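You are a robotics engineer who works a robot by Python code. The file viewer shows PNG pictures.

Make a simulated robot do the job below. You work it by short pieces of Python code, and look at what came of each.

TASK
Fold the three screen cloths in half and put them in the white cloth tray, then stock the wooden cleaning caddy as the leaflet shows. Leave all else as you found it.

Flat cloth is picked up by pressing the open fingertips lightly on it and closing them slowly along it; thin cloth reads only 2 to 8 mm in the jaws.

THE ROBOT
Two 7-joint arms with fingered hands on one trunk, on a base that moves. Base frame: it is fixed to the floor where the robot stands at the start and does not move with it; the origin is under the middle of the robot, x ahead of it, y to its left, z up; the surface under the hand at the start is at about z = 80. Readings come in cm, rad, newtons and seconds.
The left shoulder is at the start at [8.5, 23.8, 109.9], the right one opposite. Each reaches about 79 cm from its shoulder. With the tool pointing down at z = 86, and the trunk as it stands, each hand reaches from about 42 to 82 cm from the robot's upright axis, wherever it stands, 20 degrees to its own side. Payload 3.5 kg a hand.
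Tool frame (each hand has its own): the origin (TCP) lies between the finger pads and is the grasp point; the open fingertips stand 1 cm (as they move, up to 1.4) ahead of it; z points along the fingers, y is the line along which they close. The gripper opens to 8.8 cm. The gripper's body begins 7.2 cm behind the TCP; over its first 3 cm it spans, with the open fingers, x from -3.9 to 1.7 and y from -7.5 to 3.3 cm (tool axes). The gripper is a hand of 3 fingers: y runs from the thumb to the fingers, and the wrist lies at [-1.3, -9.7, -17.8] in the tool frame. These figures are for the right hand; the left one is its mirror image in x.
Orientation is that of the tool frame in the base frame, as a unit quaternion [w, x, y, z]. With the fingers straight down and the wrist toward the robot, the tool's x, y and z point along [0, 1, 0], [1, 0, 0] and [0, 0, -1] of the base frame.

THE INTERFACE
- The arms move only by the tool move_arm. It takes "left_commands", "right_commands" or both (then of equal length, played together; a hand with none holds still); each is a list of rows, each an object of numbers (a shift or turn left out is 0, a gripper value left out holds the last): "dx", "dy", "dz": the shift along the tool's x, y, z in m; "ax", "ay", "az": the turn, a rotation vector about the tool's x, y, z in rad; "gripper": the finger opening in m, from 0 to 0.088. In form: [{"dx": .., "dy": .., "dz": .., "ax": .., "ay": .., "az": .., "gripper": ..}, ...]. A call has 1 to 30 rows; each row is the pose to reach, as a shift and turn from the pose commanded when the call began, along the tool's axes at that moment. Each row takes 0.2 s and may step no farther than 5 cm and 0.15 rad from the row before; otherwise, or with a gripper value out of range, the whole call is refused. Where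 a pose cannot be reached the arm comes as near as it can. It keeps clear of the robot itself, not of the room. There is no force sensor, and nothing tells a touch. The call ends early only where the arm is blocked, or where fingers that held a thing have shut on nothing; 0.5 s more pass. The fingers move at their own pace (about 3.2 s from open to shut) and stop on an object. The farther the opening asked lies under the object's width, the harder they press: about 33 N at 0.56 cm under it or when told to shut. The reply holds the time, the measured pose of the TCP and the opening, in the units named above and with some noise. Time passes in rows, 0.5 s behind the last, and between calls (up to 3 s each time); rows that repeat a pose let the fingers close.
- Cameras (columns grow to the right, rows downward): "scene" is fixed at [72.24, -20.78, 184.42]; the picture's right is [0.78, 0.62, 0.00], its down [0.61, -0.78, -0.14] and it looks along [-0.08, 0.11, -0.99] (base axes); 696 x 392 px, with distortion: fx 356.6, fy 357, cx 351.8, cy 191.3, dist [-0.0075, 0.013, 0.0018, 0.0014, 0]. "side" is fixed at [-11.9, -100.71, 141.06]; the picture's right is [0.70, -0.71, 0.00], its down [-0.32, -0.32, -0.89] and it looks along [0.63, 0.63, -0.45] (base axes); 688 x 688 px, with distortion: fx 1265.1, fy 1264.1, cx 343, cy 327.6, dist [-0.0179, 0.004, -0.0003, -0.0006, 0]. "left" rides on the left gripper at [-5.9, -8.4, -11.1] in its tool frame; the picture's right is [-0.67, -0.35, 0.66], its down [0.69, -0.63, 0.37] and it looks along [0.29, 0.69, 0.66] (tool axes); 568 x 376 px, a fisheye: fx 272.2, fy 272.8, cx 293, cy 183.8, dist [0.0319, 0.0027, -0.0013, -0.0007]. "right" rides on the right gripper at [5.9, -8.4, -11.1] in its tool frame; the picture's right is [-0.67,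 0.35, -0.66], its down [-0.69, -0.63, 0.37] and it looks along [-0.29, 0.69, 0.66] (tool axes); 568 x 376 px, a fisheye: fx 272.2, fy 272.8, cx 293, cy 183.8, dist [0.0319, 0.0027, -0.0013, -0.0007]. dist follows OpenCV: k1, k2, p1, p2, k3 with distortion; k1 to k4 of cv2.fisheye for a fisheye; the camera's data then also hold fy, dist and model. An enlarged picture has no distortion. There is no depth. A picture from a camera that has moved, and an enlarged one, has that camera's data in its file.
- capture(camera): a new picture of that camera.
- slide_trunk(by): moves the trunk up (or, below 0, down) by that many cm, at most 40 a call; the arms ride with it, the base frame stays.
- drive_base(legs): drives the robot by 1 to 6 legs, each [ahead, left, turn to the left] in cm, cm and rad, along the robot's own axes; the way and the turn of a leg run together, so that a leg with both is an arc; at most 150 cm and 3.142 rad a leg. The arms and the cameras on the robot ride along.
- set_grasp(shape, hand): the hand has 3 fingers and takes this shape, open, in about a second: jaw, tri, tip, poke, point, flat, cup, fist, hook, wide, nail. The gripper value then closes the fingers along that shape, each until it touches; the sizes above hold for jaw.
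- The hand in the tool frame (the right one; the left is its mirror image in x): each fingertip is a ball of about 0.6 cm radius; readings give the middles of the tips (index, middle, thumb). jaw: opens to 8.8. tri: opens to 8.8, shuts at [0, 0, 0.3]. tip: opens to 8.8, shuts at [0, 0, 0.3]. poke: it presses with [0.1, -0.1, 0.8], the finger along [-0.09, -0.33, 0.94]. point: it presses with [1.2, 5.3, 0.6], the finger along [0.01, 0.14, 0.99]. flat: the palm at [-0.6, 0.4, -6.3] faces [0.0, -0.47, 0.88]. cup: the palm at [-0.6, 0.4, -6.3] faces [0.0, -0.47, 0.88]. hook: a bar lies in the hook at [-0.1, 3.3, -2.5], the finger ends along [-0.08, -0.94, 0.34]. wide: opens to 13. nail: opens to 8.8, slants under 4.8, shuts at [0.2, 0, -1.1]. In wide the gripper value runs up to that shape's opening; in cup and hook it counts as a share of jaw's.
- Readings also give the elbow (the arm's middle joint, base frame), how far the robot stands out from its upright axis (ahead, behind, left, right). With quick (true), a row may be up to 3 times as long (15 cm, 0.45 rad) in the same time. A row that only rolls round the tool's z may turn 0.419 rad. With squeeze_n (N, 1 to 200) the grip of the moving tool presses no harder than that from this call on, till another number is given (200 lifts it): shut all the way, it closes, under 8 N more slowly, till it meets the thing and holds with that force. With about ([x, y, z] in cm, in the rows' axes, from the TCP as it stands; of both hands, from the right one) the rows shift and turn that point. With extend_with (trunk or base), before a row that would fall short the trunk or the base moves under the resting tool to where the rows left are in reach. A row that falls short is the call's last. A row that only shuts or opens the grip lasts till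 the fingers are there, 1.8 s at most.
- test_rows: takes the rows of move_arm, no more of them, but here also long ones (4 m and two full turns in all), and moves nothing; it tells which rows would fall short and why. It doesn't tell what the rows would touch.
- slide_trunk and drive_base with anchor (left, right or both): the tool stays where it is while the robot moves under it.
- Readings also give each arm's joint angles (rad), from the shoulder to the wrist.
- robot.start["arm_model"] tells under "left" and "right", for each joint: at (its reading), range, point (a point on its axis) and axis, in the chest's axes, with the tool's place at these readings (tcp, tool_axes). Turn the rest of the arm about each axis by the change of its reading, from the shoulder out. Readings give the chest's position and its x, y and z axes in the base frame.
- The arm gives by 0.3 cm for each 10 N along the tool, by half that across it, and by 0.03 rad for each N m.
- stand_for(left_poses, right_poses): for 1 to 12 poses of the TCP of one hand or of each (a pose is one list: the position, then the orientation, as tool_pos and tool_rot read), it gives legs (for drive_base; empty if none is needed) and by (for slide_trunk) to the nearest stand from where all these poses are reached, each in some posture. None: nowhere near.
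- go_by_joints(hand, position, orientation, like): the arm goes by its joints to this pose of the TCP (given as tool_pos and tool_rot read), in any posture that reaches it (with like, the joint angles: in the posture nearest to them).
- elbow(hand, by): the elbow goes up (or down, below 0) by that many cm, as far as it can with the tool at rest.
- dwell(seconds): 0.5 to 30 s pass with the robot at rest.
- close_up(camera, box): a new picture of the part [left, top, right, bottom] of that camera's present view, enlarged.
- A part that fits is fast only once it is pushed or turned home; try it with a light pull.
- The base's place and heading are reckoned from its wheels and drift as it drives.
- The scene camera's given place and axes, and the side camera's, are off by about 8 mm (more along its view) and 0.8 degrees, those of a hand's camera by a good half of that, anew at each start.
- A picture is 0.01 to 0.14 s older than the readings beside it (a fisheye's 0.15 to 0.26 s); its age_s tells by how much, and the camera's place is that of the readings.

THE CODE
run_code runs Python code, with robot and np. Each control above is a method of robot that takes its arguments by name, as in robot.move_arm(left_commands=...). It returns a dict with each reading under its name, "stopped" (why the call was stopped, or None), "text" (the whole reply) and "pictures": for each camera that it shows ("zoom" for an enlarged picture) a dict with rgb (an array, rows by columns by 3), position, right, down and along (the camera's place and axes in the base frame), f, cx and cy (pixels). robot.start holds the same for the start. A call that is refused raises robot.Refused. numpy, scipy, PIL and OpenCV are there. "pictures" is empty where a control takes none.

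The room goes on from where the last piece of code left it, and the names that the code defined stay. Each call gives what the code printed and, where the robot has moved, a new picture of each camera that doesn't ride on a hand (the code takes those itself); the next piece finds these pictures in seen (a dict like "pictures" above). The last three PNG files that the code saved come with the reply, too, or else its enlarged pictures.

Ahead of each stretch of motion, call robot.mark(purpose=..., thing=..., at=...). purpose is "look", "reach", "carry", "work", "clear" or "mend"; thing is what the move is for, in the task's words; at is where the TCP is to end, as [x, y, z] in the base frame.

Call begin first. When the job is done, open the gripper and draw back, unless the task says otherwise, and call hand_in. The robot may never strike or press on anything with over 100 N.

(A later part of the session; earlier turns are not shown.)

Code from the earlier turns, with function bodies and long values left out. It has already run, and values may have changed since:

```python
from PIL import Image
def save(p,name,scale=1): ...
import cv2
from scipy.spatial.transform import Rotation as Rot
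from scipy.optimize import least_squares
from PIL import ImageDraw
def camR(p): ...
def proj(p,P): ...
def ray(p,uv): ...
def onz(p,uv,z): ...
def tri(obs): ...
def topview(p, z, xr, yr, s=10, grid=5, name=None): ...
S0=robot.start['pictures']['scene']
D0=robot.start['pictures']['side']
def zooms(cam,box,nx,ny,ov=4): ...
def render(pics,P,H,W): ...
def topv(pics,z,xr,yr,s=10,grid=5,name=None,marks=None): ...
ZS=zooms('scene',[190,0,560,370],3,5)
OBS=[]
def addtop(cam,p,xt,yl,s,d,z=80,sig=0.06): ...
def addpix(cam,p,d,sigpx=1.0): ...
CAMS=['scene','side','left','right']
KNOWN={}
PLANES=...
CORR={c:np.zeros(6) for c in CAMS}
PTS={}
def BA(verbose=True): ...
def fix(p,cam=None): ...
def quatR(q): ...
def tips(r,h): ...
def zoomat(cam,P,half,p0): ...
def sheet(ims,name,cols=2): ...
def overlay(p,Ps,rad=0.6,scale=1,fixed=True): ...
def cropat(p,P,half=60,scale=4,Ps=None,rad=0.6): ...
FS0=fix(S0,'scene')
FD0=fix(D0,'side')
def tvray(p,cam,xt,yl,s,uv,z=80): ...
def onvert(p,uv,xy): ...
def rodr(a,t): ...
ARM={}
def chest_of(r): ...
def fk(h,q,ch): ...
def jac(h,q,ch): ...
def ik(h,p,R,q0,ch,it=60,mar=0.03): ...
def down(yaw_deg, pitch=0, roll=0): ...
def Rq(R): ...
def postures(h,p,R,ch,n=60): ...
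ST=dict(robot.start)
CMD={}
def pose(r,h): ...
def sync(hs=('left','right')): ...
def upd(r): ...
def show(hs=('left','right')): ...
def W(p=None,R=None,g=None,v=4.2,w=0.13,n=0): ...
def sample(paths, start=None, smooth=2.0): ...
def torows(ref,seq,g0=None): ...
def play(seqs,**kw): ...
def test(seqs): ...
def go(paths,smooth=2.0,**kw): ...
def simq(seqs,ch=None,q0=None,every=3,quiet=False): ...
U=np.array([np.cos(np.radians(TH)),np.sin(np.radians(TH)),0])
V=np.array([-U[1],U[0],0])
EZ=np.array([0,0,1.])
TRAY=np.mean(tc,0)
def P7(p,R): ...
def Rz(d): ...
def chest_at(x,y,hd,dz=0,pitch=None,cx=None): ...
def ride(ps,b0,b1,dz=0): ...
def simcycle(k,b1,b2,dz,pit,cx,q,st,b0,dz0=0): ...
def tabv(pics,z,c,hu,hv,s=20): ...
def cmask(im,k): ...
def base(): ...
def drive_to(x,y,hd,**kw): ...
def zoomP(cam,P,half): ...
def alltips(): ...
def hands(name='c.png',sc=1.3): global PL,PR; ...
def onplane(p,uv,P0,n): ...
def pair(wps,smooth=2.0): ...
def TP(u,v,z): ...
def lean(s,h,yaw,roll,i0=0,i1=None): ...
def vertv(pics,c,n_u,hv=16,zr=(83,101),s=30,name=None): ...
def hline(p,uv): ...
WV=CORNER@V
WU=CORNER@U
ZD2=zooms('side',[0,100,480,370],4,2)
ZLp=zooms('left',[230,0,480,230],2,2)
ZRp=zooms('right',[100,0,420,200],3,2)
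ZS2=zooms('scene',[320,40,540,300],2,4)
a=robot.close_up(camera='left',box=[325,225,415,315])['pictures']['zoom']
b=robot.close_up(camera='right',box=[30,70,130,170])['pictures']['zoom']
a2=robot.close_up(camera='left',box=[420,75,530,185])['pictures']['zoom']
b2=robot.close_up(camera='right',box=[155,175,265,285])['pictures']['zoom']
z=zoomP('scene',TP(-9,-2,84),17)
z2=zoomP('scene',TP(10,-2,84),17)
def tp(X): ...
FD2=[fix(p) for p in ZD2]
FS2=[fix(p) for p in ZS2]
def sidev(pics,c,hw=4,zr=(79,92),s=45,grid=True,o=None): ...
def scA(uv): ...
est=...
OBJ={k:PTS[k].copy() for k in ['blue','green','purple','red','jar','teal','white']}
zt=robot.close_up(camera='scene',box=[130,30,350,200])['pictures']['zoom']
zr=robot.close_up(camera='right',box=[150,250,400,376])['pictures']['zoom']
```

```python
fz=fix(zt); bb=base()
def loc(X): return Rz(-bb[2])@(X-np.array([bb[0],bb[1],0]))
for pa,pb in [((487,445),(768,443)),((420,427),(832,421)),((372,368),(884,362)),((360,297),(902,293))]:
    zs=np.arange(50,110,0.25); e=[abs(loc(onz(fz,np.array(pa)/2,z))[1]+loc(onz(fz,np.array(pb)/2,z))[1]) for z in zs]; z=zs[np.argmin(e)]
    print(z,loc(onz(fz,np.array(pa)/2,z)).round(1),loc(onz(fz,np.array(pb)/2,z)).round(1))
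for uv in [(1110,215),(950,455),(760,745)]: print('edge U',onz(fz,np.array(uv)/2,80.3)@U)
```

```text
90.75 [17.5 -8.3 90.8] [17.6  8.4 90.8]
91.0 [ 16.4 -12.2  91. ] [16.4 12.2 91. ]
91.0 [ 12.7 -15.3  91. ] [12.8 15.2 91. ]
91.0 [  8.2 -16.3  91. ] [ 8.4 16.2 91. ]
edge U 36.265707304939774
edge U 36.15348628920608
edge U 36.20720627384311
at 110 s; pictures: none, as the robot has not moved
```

```python
LB,e1=tri([(FS0,tvray(S0,'scene',100,0,20,(168,403))),(FD0,tvray(D0,'side',100,45,18,(915,353)))]); LT,e2=tri([(FS0,(476,251)),(FD0,(397,25))]); print('leaflet',LB.round(1),LT.round(1),e1,e2)
ZT=80.3; ZH=81.0; ZC=83.0
PROF={'blue':[(0,2.08),(7.3,2.08),(8.1,1.05),(9.85,1.05)],'green':[(0,1.79),(6.6,1.79),(7.4,1.05),(9.17,1.05)],'yellow':[(0,1.48),(5.8,1.48),(6.7,1.05),(8.36,1.05)],
'blower':[(0,1.58),(2.2,1.58),(3.5,2.5),(5.0,2.68),(6.8,2.15),(7.9,0.5),(11,0.2)],'purple':[(0,1.2),(5.7,1.2),(5.8,1.29),(7.6,1.29)],'red':[(0,1.2),(5.7,1.2),(5.8,1.29),(7.6,1.29)],
'brush':[(0,1.38),(4.4,1.38),(4.45,1.2),(6.95,1.68),(7.66,1.0)],'jar':[(0,1.88),(2.95,1.88),(3.0,1.97),(3.9,1.97)],'white':[(0,3.18),(1.34,3.18)],'teal':[(0,2.77),(1.42,2.77)],'orange':[(0,2.33),(1.5,2.33)],'peg':[(0,1.1),(5.1,1.1),(5.93,0.68)]}
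HOLE={'blue':'hblue','green':'hgreen','yellow':'hyellow','blower':'hblack','purple':'hpurple','red':'hred','brush':'hbrown','jar':'hpink','white':'peg','teal':'peg','orange':'peg'}
POS={k:np.array([*OBJ[k][:2],ZT]) for k in OBJ}; POS['peg']=np.array([*PTS['peg'][:2],ZC])
def hand_spheres(g):
    S=[]
    for x in (-0.5,0.9):
        tip=np.array([x,g/2+0.6,0.3]); dip=np.array([x*1.15,0.39*g+1.8,-1.3]); pip=np.array([x*1.4,2.9+0.28*g,-3.7]); mcp=np.array([x*1.4,2.4,-6.6])
        S+=[(tip,.6,'tip'),(dip,.8,'dip'),((dip+pip)/2,.75,'f'),(pip,.85,'pip'),((pip+mcp)/2,.85,'f'),(mcp,1.0,'mcp')]
    tip=np.array([0,-g/2-0.6,0.2]); ip=np.array([0,-(0.37*g+1.8),-1.4]); mp=np.array([0,-(3.0+0.16*g),-4.2])
    S+=[(tip,.6,'ttip'),(ip,.85,'ip'),((ip+mp)/2,.8,'t'),(mp,1.1,'mp'),(np.array([0,-3.8,-6.5]),1.5,'tb'),(np.array([.3,-0.5,-8.3]),2.0,'palm'),(np.array([1.3,-5.2,-12.3]),4.4,'ring'),(np.array([1.3,-9.7,-17.8]),6,'wrist'),(np.array([-6.1,-9.0,-11.7]),2.2,'cam')]
    return S
def dist_obj(P,k):
    pr=np.array(PROF[k]); zs=np.linspace(0,pr[-1,0],40); rs=np.interp(zs,pr[:,0],pr[:,1]); d=P-POS[k]; rho=np.hypot(d[0],d[1])
    return np.hypot(np.maximum(rho-rs,0),d[2]-zs).min()
Lup=(LT-LB)/np.linalg.norm(LT-LB); Llen=np.linalg.norm(LT-LB)
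def dist_env(P):
    d=P-LB; a=np.clip(d@Lup,0,Llen); b=np.clip(-d@V,0,43); 
    return {'leaflet':np.linalg.norm(d-a*Lup+b*V),'wallL':WV-P@V,'wallB':WU-P@U}
def clear(p,R,g,skip=(),held=None):
    best=[]
    S=[(p+R@c,r,n) for c,r,n in hand_spheres(g)]
    if held:
        k,off=held; pr=np.array(PROF[k]); b=p+R@off
        for a in np.arange(0,360,30): S.append((b+pr[0,1]*Rz(a)[:,0],0,'heldrim'))
        if k=='blower':
            for a in np.arange(0,360,30): S.append((b+2.68*Rz(a)[:,0]+5*EZ,0,'bulb'))
    for P,r,n in S:
        for k in POS:
            if k not in skip: best.append((dist_obj(P,k)-r,n,k))
        for k,d in dist_env(P).items(): best.append((d-r,n,k))
    best.sort(); return [(round(float(d),1),n,k) for d,n,k in best[:2]]
GZ={'blue':8.9,'green':8.25,'yellow':7.5,'blower':5.0,'purple':6.7,'red':6.7,'brush':3.6,'jar':3.3,'white':0.8,'teal':0.85,'orange':0.9}   # height of the fingertips' middles over the thing's bottom
def gw(k): pr=np.array(PROF[k]); return 2*np.interp(GZ[k],pr[:,0],pr[:,1])
ORDER=['blower','yellow','green','blue','brush','purple','red','jar','white','teal','orange']
SEAT={k:np.array([*PTS[HOLE[k]][:2],ZH]) for k in ORDER}; SEAT['white'][2]=83; SEAT['teal'][2]=84.34; SEAT['orange'][2]=85.76
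keep={k:v.copy() for k,v in POS.items()}
for k in ORDER:
    for nm,b,ex in (('pick',POS[k],2.2),('put',SEAT[k],1.3)):
        print(k,nm,[(y,)+clear(b+(GZ[k]+0.3)*EZ,down(y),min(8.8,gw(k)+ex),skip=(k,'peg') if nm=='put' and HOLE[k]=='peg' else (k,))[0] for y in (-45,-30,-15,0,15,30,50)])
    POS[k]=SEAT[k].copy()
POS=keep
```

```text
leaflet [78.5 -7.  80.3] [ 93.2  -4.8 106.5] [np.float64(0.4365019120807121), np.float64(0.4365019120807088)] [np.float64(0.12658635161070456), np.float64(0.1265863516107088)]
blower pick [(-45, 3.0, 'ip', 'red'), (-30, 2.9, 'pip', 'wallB'), (-15, 2.6, 'pip', 'wallB'), (0, 2.6, 'pip', 'wallB'), (15, 2.6, 'pip', 'wallB'), (30, 2.8, 'pip', 'wallB'), (50, 3.6, 'pip', 'wallB')]
blower put [(-45, 5.4, 'dip', 'peg'), (-30, 6.5, 'dip', 'peg'), (-15, 7.2, 'ip', 'peg'), (0, 6.1, 'ip', 'peg'), (15, 5.0, 'ip', 'peg'), (30, 3.9, 'ip', 'peg'), (50, 2.8, 'ip', 'peg')]
yellow pick [(-45, 3.2, 'dip', 'red'), (-30, 4.0, 'dip', 'red'), (-15, 4.8, 'dip', 'red'), (0, 5.6, 'tip', 'red'), (15, 6.0, 'ttip', 'red'), (30, 5.2, 'ip', 'red'), (50, 4.1, 'ip', 'red')]
yellow put [(-45, 1.9, 'tip', 'blower'), (-30, 2.4, 'tip', 'blower'), (-15, 2.9, 'tip', 'blower'), (0, 3.5, 'tip', 'blower'), (15, 3.7, 'ttip', 'blower'), (30, 3.2, 'ttip', 'blower'), (50, 2.4, 'ttip', 'blower')]
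green pick [(-45, 4.6, 'ip', 'purple'), (-30, 5.0, 'ip', 'purple'), (-15, 5.6, 'ip', 'purple'), (0, 6.3, 'ip', 'purple'), (15, 7.1, 'ttip', 'purple'), (30, 7.5, 'ttip', 'white'), (50, 6.5, 'tip', 'purple')]
green put [(-45, 1.8, 'dip', 'yellow'), (-30, 2.5, 'tip', 'yellow'), (-15, 3.1, 'tip', 'yellow'), (0, 3.7, 'tip', 'yellow'), (15, 3.8, 'ttip', 'yellow'), (30, 3.2, 'ttip', 'yellow'), (50, 2.4, 'ip', 'yellow')]
blue pick [(-45, 6.8, 'tip', 'leaflet'), (-30, 6.5, 'tip', 'leaflet'), (-15, 6.4, 'dip', 'leaflet'), (0, 6.4, 'dip', 'leaflet'), (15, 6.4, 'dip', 'leaflet'), (30, 6.5, 'dip', 'leaflet'), (50, 6.9, 'tip', 'leaflet')]
blue put [(-45, 2.1, 'dip', 'green'), (-30, 2.8, 'dip', 'green'), (-15, 3.5, 'tip', 'green'), (0, 4.0, 'tip', 'green'), (15, 4.2, 'ttip', 'green'), (30, 3.7, 'ip', 'green'), (50, 2.7, 'ip', 'green')]
brush pick [(-45, -2.2, 'wrist', 'wallL'), (-30, -0.6, 'wrist', 'wallL'), (-15, 1.4, 'wrist', 'wallL'), (0, 3.1, 'tip', 'teal'), (15, 3.2, 'tip', 'teal'), (30, 3.2, 'cam', 'blue'), (50, 2.9, 'cam', 'blue')]
brush put [(-45, 0.8, 'dip', 'blower'), (-30, 0.2, 'dip', 'blower'), (-15, -0.1, 'dip', 'blower'), (0, 0.1, 'dip', 'blower'), (15, -0.0, 'dip', 'blower'), (30, 0.3, 'dip', 'blower'), (50, 1.1, 'dip', 'blower')]
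purple pick [(-45, 8.8, 'ip', 'peg'), (-30, 8.6, 'dip', 'peg'), (-15, 7.6, 'dip', 'peg'), (0, 6.6, 'dip', 'peg'), (15, 5.9, 'dip', 'peg'), (30, 5.4, 'f', 'peg'), (50, 5.3, 'f', 'peg')]
purple put [(-45, 1.9, 'dip', 'brush'), (-30, 1.8, 'dip', 'yellow'), (-15, 1.5, 'f', 'yellow'), (0, 1.7, 'dip', 'yellow'), (15, 1.6, 'f', 'yellow'), (30, 1.9, 'dip', 'yellow'), (50, 2.5, 'ip', 'brush')]
red pick [(-45, 3.8, 'ip', 'green'), (-30, 3.4, 'ip', 'green'), (-15, 3.3, 'ip', 'green'), (0, 3.6, 'ip', 'green'), (15, 3.4, 'ip', 'yellow'), (30, 3.6, 'ip', 'yellow'), (50, 4.3, 'ip', 'yellow')]
red put [(-45, 1.2, 'dip', 'purple'), (-30, 1.6, 'f', 'green'), (-15, 1.3, 'f', 'green'), (0, 1.5, 'f', 'green'), (15, 1.4, 'f', 'green'), (30, 1.7, 'f', 'green'), (50, 1.8, 'ip', 'purple')]
jar pick [(-45, 5.6, 'palm', 'leaflet'), (-30, 5.2, 'ring', 'leaflet'), (-15, 4.2, 'ring', 'leaflet'), (0, 3.1, 'ring', 'leaflet'), (15, 1.7, 'cam', 'leaflet'), (30, -0.1, 'cam', 'leaflet'), (50, -1.3, 'ring', 'leaflet')]
jar put [(-45, 1.0, 'pip', 'blue'), (-30, -0.0, 'pip', 'blue'), (-15, -0.6, 'pip', 'blue'), (0, -0.3, 'pip', 'blue'), (15, -0.4, 'pip', 'blue'), (30, 0.1, 'pip', 'blue'), (50, 1.4, 'pip', 'blue')]
white pick [(-45, 2.9, 'tip', 'leaflet'), (-30, 2.2, 'tip', 'leaflet'), (-15, 1.8, 'tip', 'leaflet'), (0, 1.8, 'tip', 'leaflet'), (15, 1.8, 'tip', 'leaflet'), (30, 2.0, 'tip', 'leaflet'), (50, 2.8, 'tip', 'leaflet')]
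white put [(-45, 1.9, 'mp', 'brush'), (-30, 2.7, 'mp', 'brush'), (-15, 3.7, 'mp', 'brush'), (0, 3.7, 'f', 'blower'), (15, 2.4, 'f', 'blower'), (30, 1.2, 'f', 'blower'), (50, 0.3, 'f', 'blower')]
teal pick [(-45, 0.1, 'wrist', 'wallL'), (-30, 1.7, 'wrist', 'wallL'), (-15, 1.8, 'cam', 'blue'), (0, 0.5, 'cam', 'blue'), (15, 1.1, 'cam', 'blue'), (30, 3.1, 'wrist', 'blue'), (50, 2.8, 'wrist', 'blue')]
teal put [(-45, 0.6, 'tip', 'white'), (-30, 0.6, 'tip', 'white'), (-15, 0.6, 'tip', 'white'), (0, 0.6, 'tip', 'white'), (15, 0.6, 'tip', 'white'), (30, 0.6, 'tip', 'white'), (50, 0.6, 'tip', 'white')]
orange pick [(-45, -6.2, 'wrist', 'wallL'), (-30, -4.6, 'wrist', 'wallL'), (-15, -2.6, 'wrist', 'wallL'), (0, -0.2, 'wrist', 'wallL'), (15, 2.3, 'wrist', 'wallL'), (30, 4.3, 'pip', 'wallL'), (50, 3.2, 'pip', 'wallL')]
orange put [(-45, 0.6, 'tip', 'teal'), (-30, 0.6, 'tip', 'teal'), (-15, 0.6, 'tip', 'teal'), (0, 0.6, 'tip', 'teal'), (15, 0.6, 'tip', 'teal'), (30, 0.6, 'tip', 'teal'), (50, 0.6, 'tip', 'teal')]
at 110 s; pictures: none, as the robot has not moved
```

```python
HD={'blower':(0,0),'yellow':(0,0),'green':(-20,5),'blue':(-35,10),'brush':(20,52),'purple':(0,0),'red':(0,0),'jar':(-15,50),'white':(-35,-10),'teal':(30,0),'orange':(35,0)}
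def swivel(h,q,ch,dz):
    p,R,pts,_=fk(h,q,ch); z0=pts[3][2]
    for _ in range(200):
        _,_,pts,J=jac(h,q,ch); n=np.linalg.svd(J)[2][-1]
        e=fk(h,q+1e-3*n,ch)[2][3][2]-pts[3][2]
        if abs(pts[3][2]-z0)>=abs(dz): break
        q,_,_=ik(h,p,R,q+0.03*n*np.sign(e*dz),ch)
    return q
def fullsim(dz,verbose=True):
    ch=chest_of(ST); q=np.array(ST['left_joint angles']); st={'left':(*CMD['left'],5)}; lo,hi=ARM['left']['rng'].T; first=True
    for k in ORDER:
        for nm,b,y in (('pick',POS[k],HD[k][0]),('put',SEAT[k],HD[k][1])):
            g=b+(GZ[k]+0.3)*EZ; up=g.copy(); up[2]=max(96,g[2]+8)
            s=sample({'left':[W(up,down(y)),W(g),W(up)]},st)['left']; mm=9; ez=200; wl=99; fail=0
            for i,(p,R,_) in enumerate(s):
                q,e,pts=ik('left',p,R,q,ch); mm=min(mm,np.minimum(q-lo,hi-q).min()); ez=min(ez,pts[3][2]); wl=min(wl,WV-pts[3]@V); fail=max(fail,e)
                if first and np.linalg.norm(p-up)<2.5: q=swivel('left',q,ch,dz); first=False
            st={'left':s[-1]}
            if verbose: print(k,nm,'elb',pts[3].round(0),'minz %.0f wall %.0f mar %.2f'%(ez,wl,mm),q.round(1),'FAIL' if fail>2e-3 else '')
for dz in (0,12): print('----',dz); fullsim(dz)
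```

```text
---- 0
blower pick elb [57. 18. 98.] minz 95 wall 31 mar 0.63 [ 0.2  0.7  1.   1.6  0.9 -1.9  0.7] 
blower put elb [47. 15. 91.] minz 90 wall 31 mar 0.24 [ 0.1  0.4  1.   2.3  1.2 -2.5  1.1] 
yellow pick elb [51. 23. 96.] minz 91 wall 26 mar 0.26 [ 0.   0.7  1.4  1.7  1.2 -2.1  0.5] 
yellow put elb [47. 19. 92.] minz 90 wall 26 mar 0.29 [ 0.1  0.4  1.2  2.2  1.4 -2.5  1. ] 
green pick elb [50.  5. 92.] minz 91 wall 30 mar 0.16 [ 0.4  0.3  0.4  2.2  1.1 -2.6  1.3] 
green put elb [48. 18. 92.] minz 90 wall 30 mar 0.11 [ 0.1  0.4  1.4  2.2  1.4 -2.6  0.9] 
blue pick elb [55. -2. 97.] minz 91 wall 30 mar 0.14 [ 0.7  0.4  0.2  1.7  0.9 -2.2  1. ] 
blue put elb [50. 19. 93.] minz 91 wall 29 mar 0.08 [ 0.1  0.5  1.6  2.1  1.3 -2.6  0.8] 
brush pick elb [49. 23. 95.] minz 92 wall 25 mar 0.32 [ 0.   0.6  1.7  1.8  1.  -2.2  0.5] 
brush put elb [45.  0. 91.] minz 88 wall 26 mar 0.06 [ 0.5  0.   1.   2.4  0.2 -2.6  1.4] 
purple pick elb [42.  2. 89.] minz 89 wall 34 mar 0.03 [ 0.3  0.   0.5  2.5  0.8 -2.8  1.4] FAIL
purple put elb [ 38.  40. 116.] minz 89 wall 7 mar 0.03 [-1.1  0.9  0.9  2.4  1.2 -1.3  1.4] FAIL
red pick elb [ 48.  37. 116.] minz 113 wall 7 mar 0.04 [-0.9  1.2  0.8  1.8  1.3 -1.2  1.1] 
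red put elb [ 33.  40. 114.] minz 111 wall 7 mar 0.03 [-1.1  0.7  1.   2.3  1.3 -1.3  1.1] 
jar pick elb [ 62.  25. 117.] minz 111 wall 7 mar 0.05 [ 0.1  1.5 -0.2  1.6  1.4 -1.1  1.1] 
jar put elb [ 36.  40. 115.] minz 111 wall 7 mar 0.03 [-1.1  0.8  1.   2.3  1.3 -1.9  2.2] 
white pick elb [ 64.  15. 110.] minz 104 wall 7 mar 0.04 [ 0.6  1.2 -0.5  2.   1.3 -1.6  1.5] 
white put elb [ 53.  34. 118.] minz 111 wall 15 mar 0.17 [-0.8  1.4  0.6  2.3  1.2 -1.4  1.7] 
teal pick elb [ 46.  38. 115.] minz 109 wall 10 mar 0.19 [-0.9  1.1  0.9  1.5  1.3 -1.3  1.2] 
teal put elb [ 55.  33. 121.] minz 115 wall 10 mar 0.17 [-0.9  1.5  0.7  2.3  1.2 -1.5  2. ] 
orange pick elb [ 30.  40. 113.] minz 105 wall 7 mar 0.03 [-1.1  0.6  1.1  2.   1.3 -1.4  1.2] 
orange put elb [ 54.  33. 117.] minz 113 wall 7 mar 0.03 [-0.7  1.4  0.6  2.4  1.3 -1.7  2. ] 
---- 12
blower pick elb [ 56.  31. 111.] minz 95 wall 19 mar 0.63 [-0.3  1.2  0.6  1.5  1.3 -1.4  1. ] 
blower put elb [ 47.  36. 110.] minz 106 wall 12 mar 0.28 [-0.7  1.1  0.8  2.2  1.3 -1.6  1.5] 
yellow pick elb [ 45.  37. 109.] minz 106 wall 11 mar 0.30 [-0.7  1.   1.   1.7  1.4 -1.4  0.7] 
yellow put elb [ 42.  38. 110.] minz 106 wall 10 mar 0.32 [-0.8  0.9  0.9  2.2  1.3 -1.5  1.2] 
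green pick elb [ 63.  21. 114.] minz 110 wall 10 mar 0.21 [ 0.4  1.4 -0.3  2.2  1.3 -1.8  1.9] 
green put elb [ 39.  40. 113.] minz 109 wall 8 mar 0.18 [-1.   0.9  1.   2.1  1.3 -1.4  1.2] 
blue pick elb [ 62.   7. 131.] minz 113 wall 8 mar 0.03 [-1.1  2.5  0.9  1.7  1.4 -0.8  1.6] FAIL
blue put elb [ 37.  40. 116.] minz 113 wall 7 mar 0.03 [-1.1  0.9  1.1  2.   1.4 -1.3  1.1] FAIL
brush pick elb [ 37.  40. 114.] minz 109 wall 7 mar 0.03 [-1.1  0.8  1.1  1.8  1.4 -1.2  1. ] 
brush put elb [ 54.  33. 124.] minz 115 wall 7 mar 0.03 [-1.1  1.6  0.9  2.3  1.7 -2.   3. ] FAIL
purple pick elb [ 61.  19. 131.] minz 124 wall 17 mar 0.03 [-0.9  2.1  0.6  2.4  1.3 -1.5  2.6] FAIL
purple put elb [ 38.  40. 116.] minz 113 wall 7 mar 0.03 [-1.1  0.9  0.9  2.4  1.2 -1.3  1.4] FAIL
red pick elb [ 48.  37. 116.] minz 113 wall 7 mar 0.04 [-0.9  1.2  0.8  1.8  1.3 -1.2  1.1] 
red put elb [ 33.  40. 114.] minz 111 wall 7 mar 0.03 [-1.1  0.7  1.   2.3  1.3 -1.3  1.1] 
jar pick elb [ 62.  25. 117.] minz 111 wall 7 mar 0.05 [ 0.1  1.5 -0.2  1.6  1.4 -1.1  1.1] 
jar put elb [ 36.  40. 115.] minz 111 wall 7 mar 0.03 [-1.1  0.8  1.   2.3  1.3 -1.9  2.2] 
white pick elb [ 64.  15. 110.] minz 104 wall 7 mar 0.04 [ 0.6  1.2 -0.5  2.   1.3 -1.6  1.5] 
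white put elb [ 53.  34. 118.] minz 111 wall 15 mar 0.17 [-0.8  1.4  0.6  2.3  1.2 -1.4  1.7] 
teal pick elb [ 46.  38. 115.] minz 109 wall 10 mar 0.19 [-0.9  1.1  0.9  1.5  1.3 -1.3  1.2] 
teal put elb [ 55.  33. 121.] minz 115 wall 10 mar 0.17 [-0.9  1.5  0.7  2.3  1.2 -1.5  2. ] 
orange pick elb [ 30.  40. 113.] minz 105 wall 7 mar 0.03 [-1.1  0.6  1.1  2.   1.3 -1.4  1.2] 
orange put elb [ 54.  33. 117.] minz 113 wall 7 mar 0.03 [-0.7  1.4  0.6  2.4  1.3 -1.7  2. ]
at 110 s; pictures: none, as the robot has not moved
```

```python
def fullsim(b1,dz,verbose=True,ret=False):
    ch=ride(chest_of(ST),base(),b1); q=np.array(ST['left_joint angles']); st={'left':(*ride(CMD['left'],base(),b1),5)}; lo,hi=ARM['left']['rng'].T; first=True; out=[]
    for k in ORDER:
        for nm,b,y in (('pick',POS[k],HD[k][0]),('put',SEAT[k],HD[k][1])):
            g=b+(GZ[k]+0.3)*EZ; up=g.copy(); up[2]=max(94,g[2]+7)
            s=sample({'left':[W(up,down(y)),W(g),W(up)]},st)['left']; mm=9; ez=200; wl=99; fail=0; j4=9
            for i,(p,R,_) in enumerate(s):
                q,e,pts=ik('left',p,R,q,ch); mm=min(mm,np.minimum(q-lo,hi-q).min()); ez=min(ez,pts[3][2]); wl=min(wl,WV-pts[3]@V); fail=max(fail,e); j4=min(j4,q[3])
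                if first and dz and np.linalg.norm(p-up)<2.5: q=swivel('left',q,ch,dz); first=False
            st={'left':s[-1]}; out.append((ez,wl,mm,j4,fail))
            if verbose: print(k,nm,'elb',pts[3].round(0),'minz %.0f wall %.0f mar %.2f j4 %.2f'%(ez,wl,mm,j4),q.round(1),'FAIL' if fail>2e-3 else '')
    o=np.array(out); print(b1,dz,'min elbow z, wall, margin, j4',o[:,:4].min(0).round(2),'fail',o[:,4].max().round(3))
for b1 in [(11,1,-40),(11,0,-38),(10,-1,-42),(11,3,-42)]: fullsim(b1,0,False)
fullsim((11,0,-40),0)
```

```text
(11, 1, -40) 0 min elbow z, wall, margin, j4 [88.94 16.22  0.15  1.07] fail 0.0
(11, 0, -38) 0 min elbow z, wall, margin, j4 [89.07 16.43  0.17  1.04] fail 0.0
(10, -1, -42) 0 min elbow z, wall, margin, j4 [89.14 18.1   0.16  1.07] fail 0.0
(11, 3, -42) 0 min elbow z, wall, margin, j4 [88.81 14.96  0.14  1.08] fail 0.0
blower pick elb [ 54.  21. 101.] minz 98 wall 28 mar 0.68 j4 1.20 [ 0.6  0.7  0.6  1.3  0.8 -1.7  0.7] 
blower put elb [45. 19. 92.] minz 91 wall 26 mar 0.45 j4 1.35 [ 0.3  0.4  0.6  2.1  0.9 -2.3  1. ] 
yellow pick elb [48. 28. 97.] minz 92 wall 20 mar 0.47 j4 1.58 [ 0.2  0.7  0.9  1.6  1.1 -1.9  0.6] 
yellow put elb [45. 23. 93.] minz 92 wall 21 mar 0.44 j4 1.66 [ 0.2  0.5  0.8  2.1  1.1 -2.3  1. ] 
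green pick elb [48.  8. 95.] minz 92 wall 26 mar 0.40 j4 1.82 [ 0.6  0.3  0.1  1.9  0.8 -2.3  1.2] 
green put elb [44. 25. 93.] minz 92 wall 22 mar 0.37 j4 1.89 [ 0.2  0.5  0.9  2.1  1.1 -2.3  1. ] 
blue pick elb [ 53.   1. 103.] minz 93 wall 23 mar 0.42 j4 1.21 [ 1.   0.3 -0.1  1.3  0.7 -1.8  0.9] 
blue put elb [44. 28. 94.] minz 93 wall 20 mar 0.41 j4 1.31 [ 0.1  0.6  1.   2.   1.2 -2.3  0.9] 
brush pick elb [43. 31. 95.] minz 93 wall 17 mar 0.54 j4 1.66 [ 0.1  0.6  1.1  1.7  1.  -2.   0.7] 
brush put elb [41.  7. 91.] minz 89 wall 18 mar 0.22 j4 1.79 [ 0.5  0.   0.6  2.2  0.2 -2.6  1.7] 
purple pick elb [40.  8. 91.] minz 90 wall 36 mar 0.22 j4 2.12 [ 0.4  0.   0.2  2.2  0.6 -2.5  1.4] 
purple put elb [40. 20. 90.] minz 89 wall 25 mar 0.15 j4 2.20 [ 0.2  0.3  0.9  2.3  1.2 -2.5  1. ] 
red pick elb [49. 23. 96.] minz 90 wall 25 mar 0.21 j4 1.62 [ 0.4  0.6  0.8  1.7  0.9 -2.   0.7] 
red put elb [39. 24. 91.] minz 89 wall 24 mar 0.22 j4 1.72 [ 0.1  0.3  1.   2.3  1.3 -2.5  0.9] 
jar pick elb [ 56.  13. 101.] minz 91 wall 24 mar 0.23 j4 1.09 [ 0.8  0.6  0.4  1.2  0.7 -1.7  0.6] 
jar put elb [41. 18. 90.] minz 89 wall 26 mar 0.27 j4 1.26 [ 0.3  0.2  1.   2.2  0.6 -2.5  1.3] 
white pick elb [50.  5. 97.] minz 90 wall 30 mar 0.22 j4 1.43 [ 0.7  0.3  0.   1.6  0.7 -1.9  0.9] 
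white put elb [44. 16. 91.] minz 90 wall 28 mar 0.38 j4 1.62 [ 0.4  0.3  0.5  2.1  0.9 -2.3  1. ] 
teal pick elb [ 49.  30. 100.] minz 91 wall 19 mar 0.38 j4 1.22 [ 0.2  0.8  0.9  1.4  0.7 -1.8  0.9] 
teal put elb [43. 14. 91.] minz 90 wall 19 mar 0.38 j4 1.42 [ 0.4  0.2  0.5  2.1  0.8 -2.4  1.2] 
orange pick elb [39. 30. 93.] minz 90 wall 17 mar 0.27 j4 1.84 [-0.   0.5  1.3  2.   1.  -2.2  1. ] 
orange put elb [44. 14. 91.] minz 90 wall 18 mar 0.27 j4 2.00 [ 0.4  0.2  0.4  2.1  0.8 -2.4  1.2] 
(11, 0, -40) 0 min elbow z, wall, margin, j4 [88.97 17.19  0.15  1.09] fail 0.0
at 110 s; pictures: none, as the robot has not moved
```

```python
b3=(11,0,-40); ch=ride(chest_of(ST),base(),b3); sync()
def segd(a,b,c,d):
    t=np.linspace(0,1,30)[:,None]; P=a+(b-a)*t; v=(d-c)/np.linalg.norm(d-c); return np.linalg.norm(np.cross(P-c,v),axis=1).min()
tg=[SEAT[k]+3*EZ for k in ORDER[:9]]
for P,y in [(None,None),((38,-48,98),-40),((32,-52,96),-50),((36,-42,92),-50),((28,-50,92),-60),((42,-38,90),-50),((30,-44,90),-55)]:
    q=np.array(ST['right_joint angles']); st={'right':(*ride(CMD['right'],base(),b3),5)}
    s=sample({'right':[W(P,down(y) if y else None)]},st)['right']
    for p,R,_ in s: q,e,pts=ik('right',p,R,q,ch)
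    lo,hi=ARM['right']['rng'].T
    d=[min(segd(a_,b_,FD0['position'],t) for a_,b_ in [(pts[1],pts[3]),(pts[3],pts[5]),(pts[5],p)]) for t in tg]
    print(P,p.round(0),'elb',pts[3].round(0),np.round(d,0),'mar',np.minimum(q-lo,hi-q).min().round(2),round(e,3))
```

```text
None [ 56. -35.  97.] elb [ 26. -38. 127.] [ 9. 11. 11. 11. 13. 13. 13. 12.  8.] mar 0.59 0.0
(38, -48, 98) [ 38. -48.  98.] elb [  6. -49. 131.] [0. 1. 2. 2. 3. 4. 4. 4. 1.] mar 0.42 0.0
(32, -52, 96) [ 32. -52.  96.] elb [  2. -50. 131.] [4. 3. 2. 2. 2. 1. 0. 0. 5.] mar 0.3 0.0
(36, -42, 92) [ 36. -42.  92.] elb [ 12. -48. 129.] [7. 5. 4. 3. 4. 2. 1. 0. 7.] mar 0.13 0.0
(28, -50, 92) [ 28. -50.  92.] elb [  3. -50. 130.] [ 9.  8.  7.  7.  7.  6.  5.  5. 10.] mar 0.07 0.0
(42, -38, 90) [ 42. -38.  90.] elb [ 19. -45. 127.] [4. 3. 1. 0. 1. 1. 2. 3. 5.] mar 0.22 0.0
(30, -44, 90) [ 30. -44.  90.] elb [ 13. -46. 133.] [11.  9.  7.  6.  8.  6.  5.  3. 12.] mar 0.03 0.017
at 110 s; pictures: none, as the robot has not moved
```

```python
OBS[:]=[o for o in OBS if o[2]!='yellow']; PTS.pop('yellow',None)
k='blower'; G=POS[k]+(GZ[k]+0.3)*EZ
robot.mark(purpose='reach',thing='black blower',at=[float(x) for x in G])
drive_to(*b3,anchor='right'); show()
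s=sample({'left':[W([74,-5,98],down(-30),6.5),W(G+np.array([-1.0,-0.5,9.5]),down(0),8.0)]}); t=test(s); print(t[:150]); simq(s,every=4)
print(min(clear(p,R,g) for p,R,g in s['left']))
```

```text
left [ 72.11 -30.11  97.51] err [0. 0. 0.] [0. 0. 0.] yaw -72.1 gap 5.18 elb [52.6, 0.1, 103.5] q [1.02, 0.26, -0.03, 1.23, 0.98, -1.75, 0.23]
right [ 51.12 -45.68  97.31] err [0. 0. 0.] [0. 0. 0.] yaw -78.1 gap 5.25 elb [20.9, -43.3, 128.09] q [1.91, 0.61, -1.92, 1.48, -2.28, 1.4, -1.45]
t 112.5 base [11.61, 0.04, -0.702] chest [11.74, -0.25, 118.6] pitch -0.1034 stopped None
every row is in reach
left fingertips at the last pose, as now bent (base frame): [[92.4, 14.7, 94.8], [92.5, 16.1, 94.8], [86.0, 15.2, 94.8]]
left 0 [ 72. -29.  98.] elb [ 53.   1. 103.] q [ 1.    0.27 -0.03  1.25  0.98 -1.76  0.26] mar 0.67 
left 4 [ 73. -15.  98.] elb [51.  8. 97.] q [ 0.71  0.34  0.17  1.74  1.02 -2.11  0.7 ] mar 0.74 
left 8 [78. -0. 97.] elb [50. 14. 96.] q [ 0.55  0.44  0.42  1.85  1.02 -2.21  0.87] mar 0.65 
left 12 [87. 12. 96.] elb [53. 20. 99.] q [ 0.54  0.65  0.56  1.49  0.84 -1.89  0.75] mar 0.97 
left 14 [89. 15. 95.] elb [ 54.  21. 100.] q [ 0.55  0.71  0.57  1.36  0.79 -1.8   0.73] mar 1.07 
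[(3.5, 'pip', 'wallB'), (3.7, 'f', 'wallB')]
at 113 s; pictures: scene, side
```

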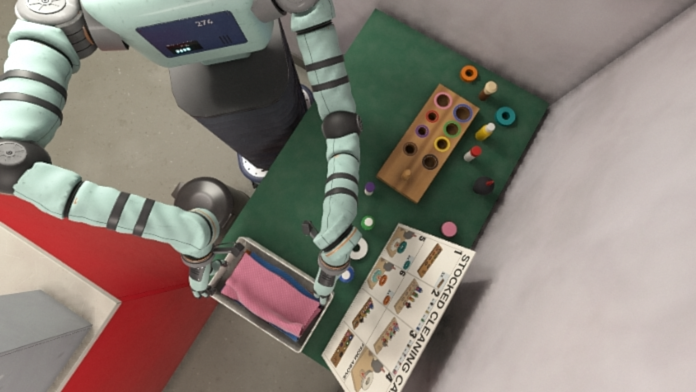

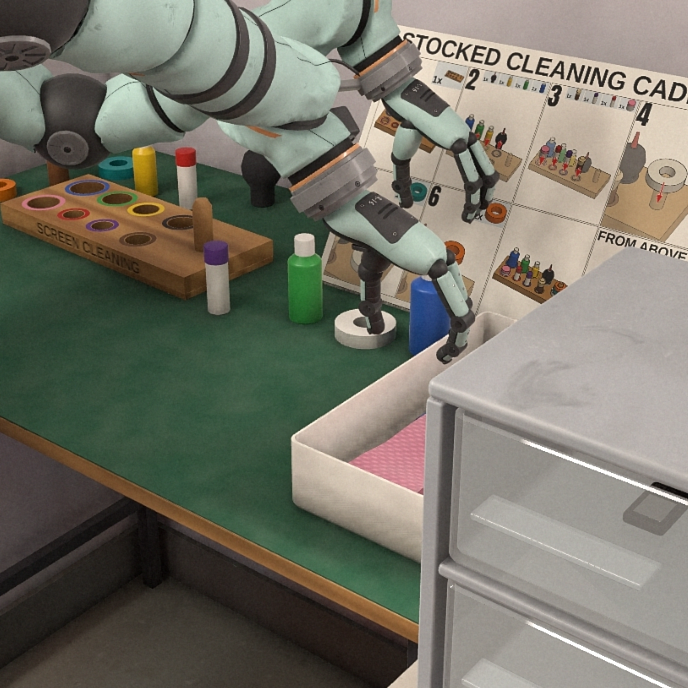

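```python
play(s); show(['left'])
def zoomH(P,half=60,cam='left'):
    p0=robot.capture(camera=cam)['pictures'][cam]; return zoomat(cam,np.array(P,float),half,p0),p0
def wire(p,k,b,scale=1,im=None,col=(0,255,255)):
    q=fix(p)
    if im is None:
        im=Image.fromarray(np.asarray(p['rgb']).astype('uint8'))
        if scale!=1: im=im.resize((int(im.width*scale),int(im.height*scale)),Image.LANCZOS)
    d=ImageDraw.Draw(im); a=np.radians(np.arange(0,360,6))
    for z,r in PROF[k]:
        for u,v in (proj(q,b+np.c_[r*np.cos(a),r*np.sin(a),np.full(len(a),z)])+.5)*scale-.5: d.point((u,v),fill=col); d.point((u+1,v),fill=col)
    return im
zh,p0=zoomH(POS[k]+5*EZ,70); wire(zh,k,POS[k],1.5).save('a.png'); save(p0,'b.png',2)
T=tips(ST,'left'); zs=zoomP('scene',T.mean(0),24); zd=zoomP('side',T.mean(0),55)
sheet([overlay(zs,T),overlay(zd,T)],'c.png')
```

```text
left [89.33 15.14 95.06] err [-0.03 -0.03 -0.04] [-0.1  0.2  0.2] yaw 0.2 gap 8.06 elb [54.0, 20.5, 100.1] q [0.55, 0.7, 0.58, 1.38, 0.8, -1.82, 0.74]
t 116.7 base [11.61, 0.04, -0.702] chest [11.75, -0.08, 118.61] pitch -0.1024 stopped None
at 117 s; pictures: scene, side, a.png, b.png, c.png
```

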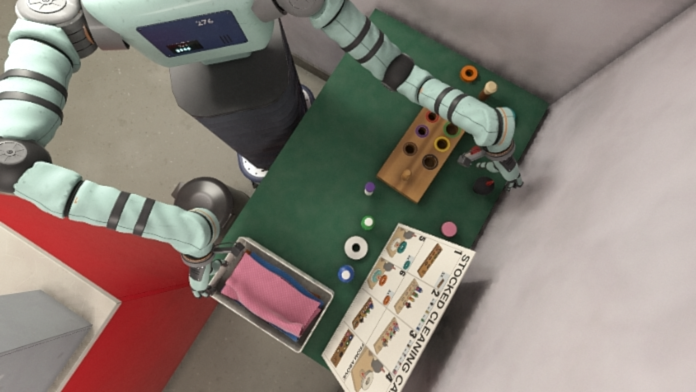

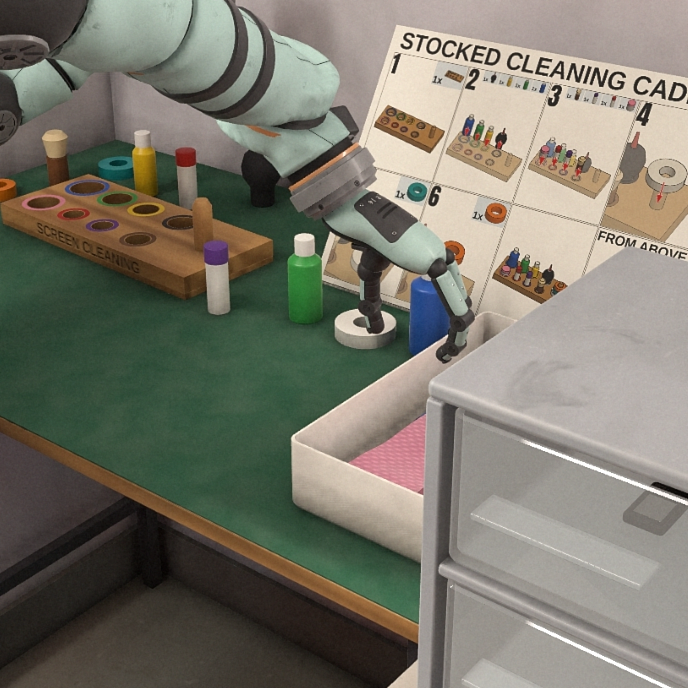

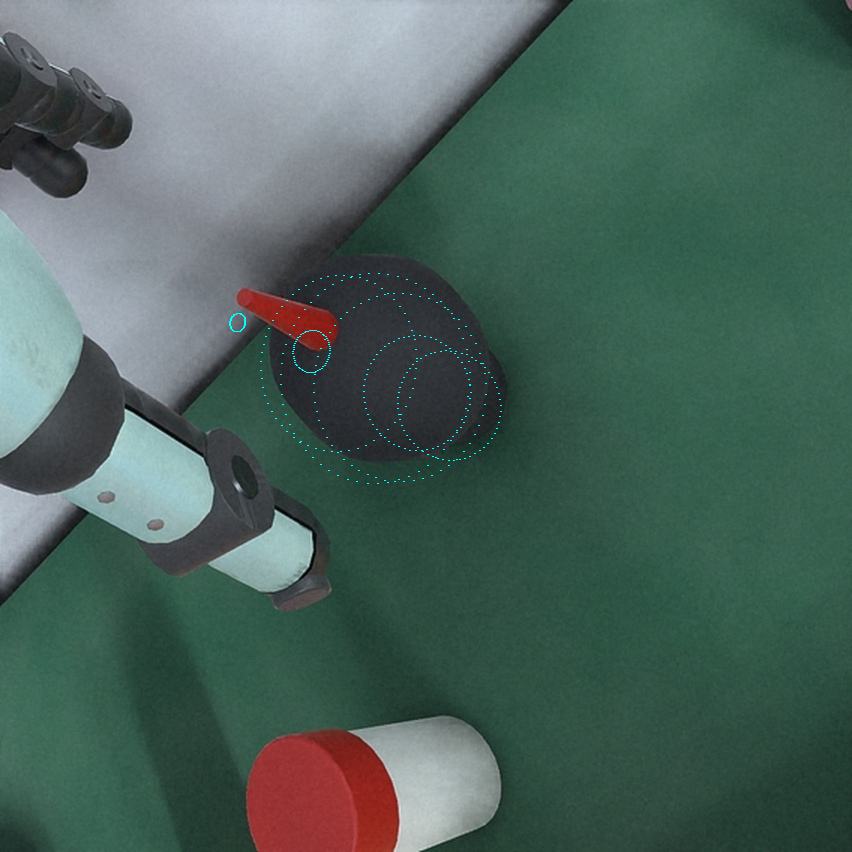

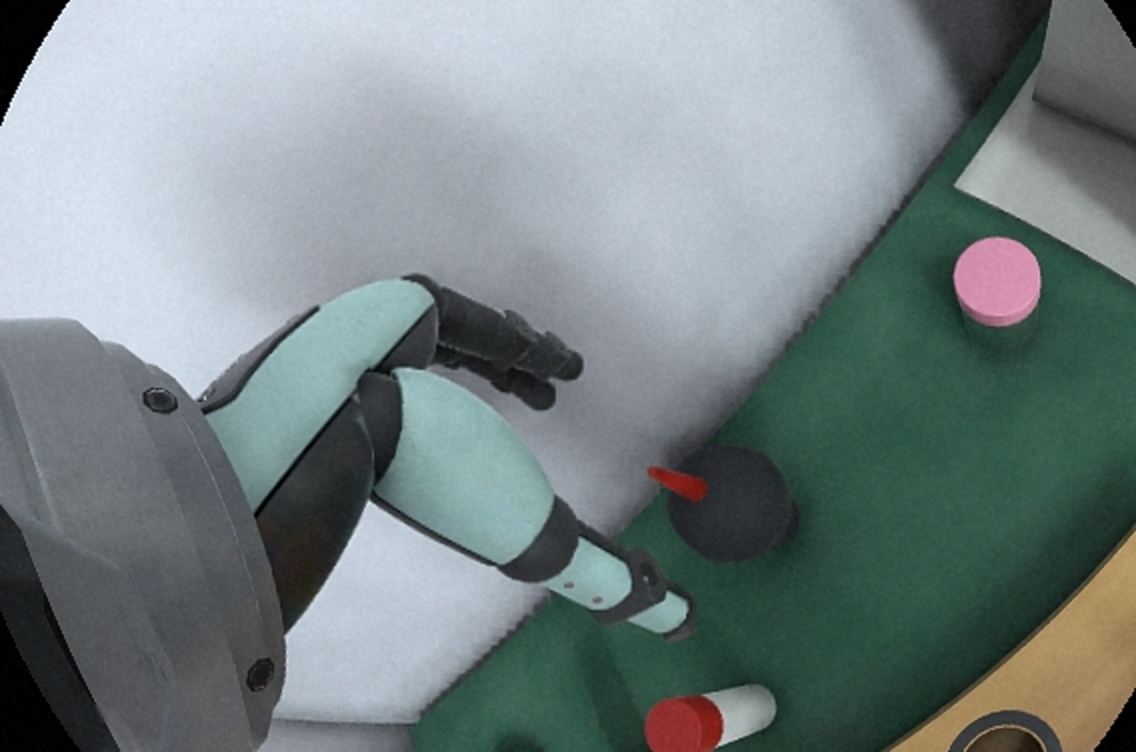

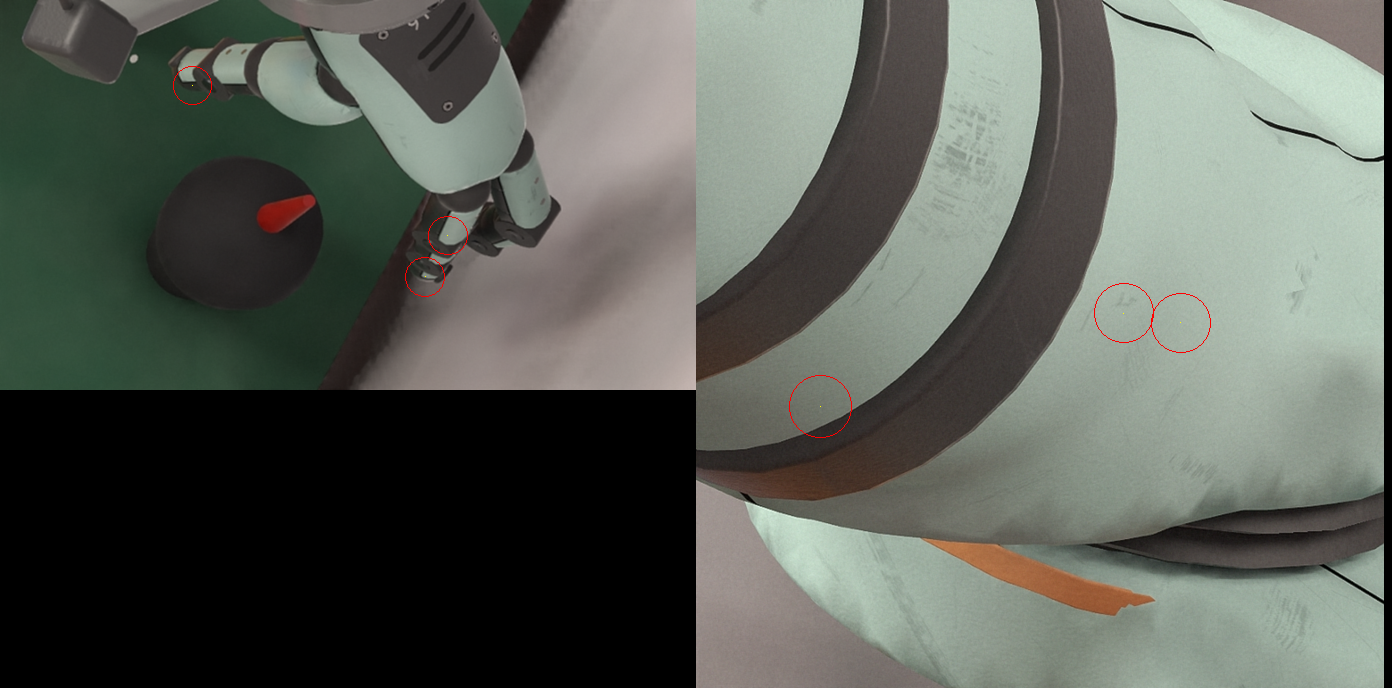

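```python
from scipy.ndimage import map_coordinates, gaussian_filter
RR=dict(hblue=2.85,hgreen=2.56,hyellow=2.28,hblack=2.35,hpink=2.67,hred=1.96,hpurple=1.97,hbrown=2.16,jar=1.93,red=1.24,purple=1.24,green=1.0,blue=1.0,teal=2.77,white=3.18,orange=2.33,yellow=1.0,brush=1.0)
def circfit(pics,c,R,srch=0.9,s=40,ang=None,dbg=False):
    hw=R+srch+0.6; xr=[c[0]-hw,c[0]+hw]; yr=[c[1]-hw,c[1]+hw]
    raw=topv(pics,c[2],xr,yr,s,grid=0); valid=cv2.erode((raw.sum(2)>0).astype('uint8'),np.ones((7,7)))
    im=gaussian_filter(raw.astype(float),(1.2,1.2,0)); gi,gj=np.gradient(im,axis=(0,1)); gi*=valid[...,None]; gj*=valid[...,None]
    a=np.radians(np.arange(0,360,3) if ang is None else ang); ca,sa=np.cos(a),np.sin(a)
    def rad(i,j,ca=ca,sa=sa): return np.sqrt(sum((map_coordinates(gi[...,n],[i,j],order=1)*ca+map_coordinates(gj[...,n],[i,j],order=1)*sa)**2 for n in range(3)))
    d=np.arange(-srch*s,srch*s+1,1.5); di,dj=np.meshgrid(d,d,indexing='ij')
    g=rad(hw*s+di[...,None]+R*s*ca,hw*s+dj[...,None]+R*s*sa); sc=np.minimum(g,8).mean(-1); b=np.unravel_index(sc.argmax(),sc.shape); ci,cj=hw*s+di[b],hw*s+dj[b]; r0=R*s
    for it in range(3):
        rs=r0+np.arange(-4,4.1,0.25)[:,None]; g=rad(ci+rs*ca,cj+rs*sa); m=g.argmax(0); pk=g.max(0); ok=(m>0)&(m<len(rs)-1)&(pk>3); dr=rs[m,0]-r0
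        if ok.sum()<12: return None
        A=np.c_[ca,sa,np.ones(len(a))][ok]
        x=least_squares(lambda x:np.r_[A@x-dr[ok],2*(r0+x[2]-R*s)],np.zeros(3),loss='cauchy',f_scale=0.6).x; ci+=x[0]; cj+=x[1]; r0+=x[2]
    inl=(abs(A@x-dr[ok])<1.2).sum()/len(a); C=np.array([xr[1]-ci/s,yr[1]-cj/s,c[2]])
    I=Image.fromarray(raw); D=ImageDraw.Draw(I)
    for u,v in zip(cj+r0*sa[::2],ci+r0*ca[::2]): D.point((u,v),fill=(0,255,255))
    return dict(C=C,R=r0/s,inl=inl,im=I)
DRIFT={'0':np.zeros(3)}; OBS[:]=[o if len(o)>5 else o+('0',) for o in OBS]; KST={n:'0' for n in KNOWN}
def o2w(P,st):
    d=DRIFT[st]; return Rot.from_rotvec([0,0,d[2]]).apply(np.array(P,float))+np.r_[d[:2],0]
def w2o(P,st=None):
    d=DRIFT[st or STAND]; return Rot.from_rotvec([0,0,-d[2]]).apply(np.array(P,float)-np.r_[d[:2],0])
def fixw(p,st=None):
    q=fix(p); st=st or STAND
    if p['cam'] in('left','right'):
        Rd=Rot.from_rotvec([0,0,DRIFT[st][2]]); q['position']=o2w(q['position'],st)
        for n in('right','down','along'): q[n]=Rd.apply(q[n])
    return q
def addpt(p,name,Xw,st,sig=0.05):
    q=fixw(p,st); uv=proj(q,Xw)[0]; L=np.linalg.norm(Xw-q['position'])
    OBS.append((p['cam'],{'position':np.array(p['position']),'R':camR(p)},name,camR(p)@ray(p,uv),sig/L,st if p['cam'] in('left','right') else '0'))
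def addpx(p,name,uv,st,sigpx): OBS.append((p['cam'],{'position':np.array(p['position']),'R':camR(p)},name,camR(p)@ray(p,uv),sigpx/p['f'],st if p['cam'] in('left','right') else '0'))
def BA(verbose=True):
    names=sorted({o[2] for o in OBS}-set(KNOWN)); idx={n:i for i,n in enumerate(names)}; sts=list(DRIFT); ns=len(sts)-1; o0=24+3*ns
    x0=np.concatenate([CORR[c] for c in CAMS]+[DRIFT[s] for s in sts[1:]]+[PTS[n] for n in names])
    ci=np.array([CAMS.index(o[0]) for o in OBS]); Rs=np.array([o[1]['R'] for o in OBS]); Os=np.array([o[1]['position'] for o in OBS]); Ds=np.array([o[3] for o in OBS]); Ss=np.array([o[4] for o in OBS]); si=np.array([sts.index(o[5]) for o in OBS])
    kn=list(KNOWN); pi=np.array([idx[o[2]] if o[2] in idx else len(names)+kn.index(o[2]) for o in OBS]); KP=np.array([KNOWN[k] for k in kn]); ks=np.array([sts.index(KST[k]) for k in kn])
    def f(x,full=False):
        C=x[:24].reshape(4,6); D=np.vstack([np.zeros(3),x[24:o0].reshape(-1,3)]); Dr=Rot.from_rotvec(D[:,2:]*EZ).as_matrix(); Dt=D*[1,1,0]
        P=np.vstack([x[o0:].reshape(-1,3),np.einsum('nij,nj->ni',Dr[ks],KP)+Dt[ks]])
        Po=np.einsum('nji,nj->ni',Dr[si],P[pi]-Dt[si])
        X=np.einsum('nij,nj->ni',Rs,Po-Os)-C[ci,3:]; X=Rot.from_rotvec(C[ci,:3]).apply(X); L=np.linalg.norm(X,axis=1); e=(X/L[:,None]-Ds)
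        if full: return np.linalg.norm(e,axis=1)*L
        r=[(e/Ss[:,None]).ravel(),(D[1:]/[.6,.6,.015]).ravel()]
        for i in range(4):
            k=1 if i<2 else 0.55; r+= [C[i,:3]/(0.011*k),C[i,3:]/(np.array([.6,.6,1.0])*k)]
        for g,s in PLANES:
            z=np.array([P[idx[n],2] for n in g if n in idx]); r.append((z-z.mean())/s)
        return np.concatenate(r)
    s=least_squares(f,x0,loss='soft_l1',f_scale=2,x_scale='jac')
    for i,c in enumerate(CAMS): CORR[c]=s.x[6*i:6*i+6]
    for i,t in enumerate(sts[1:]): DRIFT[t]=s.x[24+3*i:27+3*i]
    for n in names: PTS[n]=s.x[o0+3*idx[n]:o0+3+3*idx[n]]
    e=f(s.x,True)
    if verbose:
        for c in CAMS: print(c,np.degrees(CORR[c][:3]).round(2),CORR[c][3:].round(2))
        print({t:(d[:2].round(2).tolist(),np.degrees(d[2]).round(2)) for t,d in DRIFT.items()},'shift at caddy',{t:(o2w([72,20,0],t)-[72,20,0]).round(2).tolist() for t in DRIFT})
        print({n:PTS[n].round(2).tolist() for n in ['hblue','hblack','hbrown','peg','red','jar','blue']})
        print('rms',np.sqrt((e**2).mean()).round(3),'big',[(o[0],o[2],o[5],round(float(v),2)) for o,v in zip(OBS,e) if v>0.1])
for n in ['yellow','brush','blower']: PTS[n]=OBJ[n].copy()
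PTS['orange']=np.array([*OBJ['orange'][:2],81.8])
DRIFT['P']=np.zeros(3); DRIFT['C']=np.zeros(3); STAND='C'
ZLc=zooms('left',[290,90,568,376],2,2)
def harvest(pics,names,st,mininl=0.55,add=True,sig=0.04):
    ims=[]; F=[fixw(p,st) for p in pics]
    for n in names:
        r=circfit(F,PTS[n],RR[n])
        if r is None: continue
        print(pics[0]['cam'],st,n,(r['C']-PTS[n])[:2].round(2),'R %.2f inl %.2f'%(r['R'],r['inl']))
        if r['inl']>=mininl:
            if add: addpt(pics[0],n,r['C'],st,sig)
            ims.append(r['im'].resize((200,200)))
    return ims
HN=[n for n in RR if n[0]=='h']; N0=len(OBS)
ims=harvest(ZS2,HN+['jar','teal','white','orange','red','purple','yellow','brush','green','blue'],'0')+harvest(ZD2,HN+['teal','white','orange','red','purple','yellow','brush'],'0',sig=0.03)+harvest(ZLp,HN+['teal','orange'],'P')+harvest(ZRp,HN+['teal','orange'],'P')+harvest(ZLc,['jar','red','hblack'],'C',0.3)
sheet(ims,'a.png',9)
```

```text
scene 0 hblue [-0.    0.05] R 2.85 inl 1.00
scene 0 hgreen [0.   0.05] R 2.55 inl 1.00
scene 0 hyellow [0.03 0.04] R 2.27 inl 1.00
scene 0 hblack [0.03 0.03] R 2.36 inl 1.00
scene 0 hpink [-0.    0.02] R 2.66 inl 1.00
scene 0 hred [-0.01  0.03] R 1.96 inl 1.00
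scene 0 hpurple [-0.01  0.04] R 1.96 inl 1.00
scene 0 hbrown [0.01 0.03] R 2.16 inl 1.00
scene 0 jar [0.06 0.04] R 1.98 inl 0.86
scene 0 teal [0.02 0.04] R 2.80 inl 0.97
scene 0 white [0.02 0.03] R 3.20 inl 1.00
scene 0 orange [-0.    0.12] R 2.40 inl 0.97
scene 0 red [0.02 0.07] R 1.29 inl 0.91
scene 0 purple [-0.04  0.05] R 1.26 inl 0.86
scene 0 yellow [0.03 0.08] R 1.04 inl 0.89
scene 0 brush [0.1  0.22] R 1.09 inl 0.84
scene 0 green [-0.01 -0.07] R 1.09 inl 0.78
scene 0 blue [-0.02  0.03] R 1.06 inl 0.72
side 0 hblue [0.01 0.03] R 2.86 inl 1.00
side 0 hgreen [0.   0.01] R 2.56 inl 0.99
side 0 hyellow [0.03 0.01] R 2.27 inl 1.00
side 0 hblack [ 0.01 -0.01] R 2.36 inl 0.70
side 0 hpink [0.03 0.03] R 2.67 inl 1.00
side 0 hred [0.02 0.01] R 1.96 inl 1.00
side 0 hpurple [0.01 0.02] R 1.96 inl 1.00
side 0 hbrown [0.01 0.01] R 2.16 inl 1.00
side 0 teal [-0.02 -0.05] R 2.79 inl 0.75
side 0 white [0.01 0.02] R 3.18 inl 1.00
side 0 orange [-0.1  -0.03] R 2.40 inl 0.60
side 0 red [0.09 0.11] R 1.26 inl 0.65
side 0 purple [-0.03 -0.04] R 1.31 inl 0.68
side 0 yellow [0.2  0.23] R 1.00 inl 0.57
side 0 brush [0.   0.04] R 1.09 inl 0.80
left P hblue [-0.14  0.23] R 2.84 inl 0.98
left P hgreen [-0.16  0.25] R 2.54 inl 1.00
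left P hyellow [-0.14  0.26] R 2.25 inl 1.00
left P hblack [-0.15  0.31] R 2.33 inl 0.53
left P hpink [-0.07  0.2 ] R 2.65 inl 1.00
left P hred [-0.09  0.22] R 1.95 inl 1.00
left P hpurple [-0.1   0.25] R 1.95 inl 1.00
left P hbrown [-0.07  0.26] R 2.16 inl 0.16
left P teal [-0.29  0.16] R 2.75 inl 0.78
left P orange [-0.21  0.28] R 2.37 inl 0.98
right P hblue [-0.18  0.39] R 2.84 inl 1.00
right P hgreen [-0.18  0.42] R 2.54 inl 0.99
right P hyellow [-0.14  0.45] R 2.23 inl 0.41
right P hblack [-0.15  0.15] R 2.38 inl 0.16
right P hpink [-0.11  0.36] R 2.64 inl 1.00
right P hred [-0.11  0.39] R 1.95 inl 1.00
right P hpurple [0.64 0.45] R 1.95 inl 0.26
right P hbrown [-0.09  0.43] R 2.16 inl 0.19
right P teal [-0.32  0.34] R 2.76 inl 1.00
right P orange [-0.25  0.39] R 2.37 inl 0.97
left C jar [ 0.2  -0.55] R 1.99 inl 0.89
left C red [ 0.33 -0.31] R 1.29 inl 0.88
left C hblack [ 0.2  -0.31] R 2.38 inl 1.00
at 117 s; pictures: a.png
```

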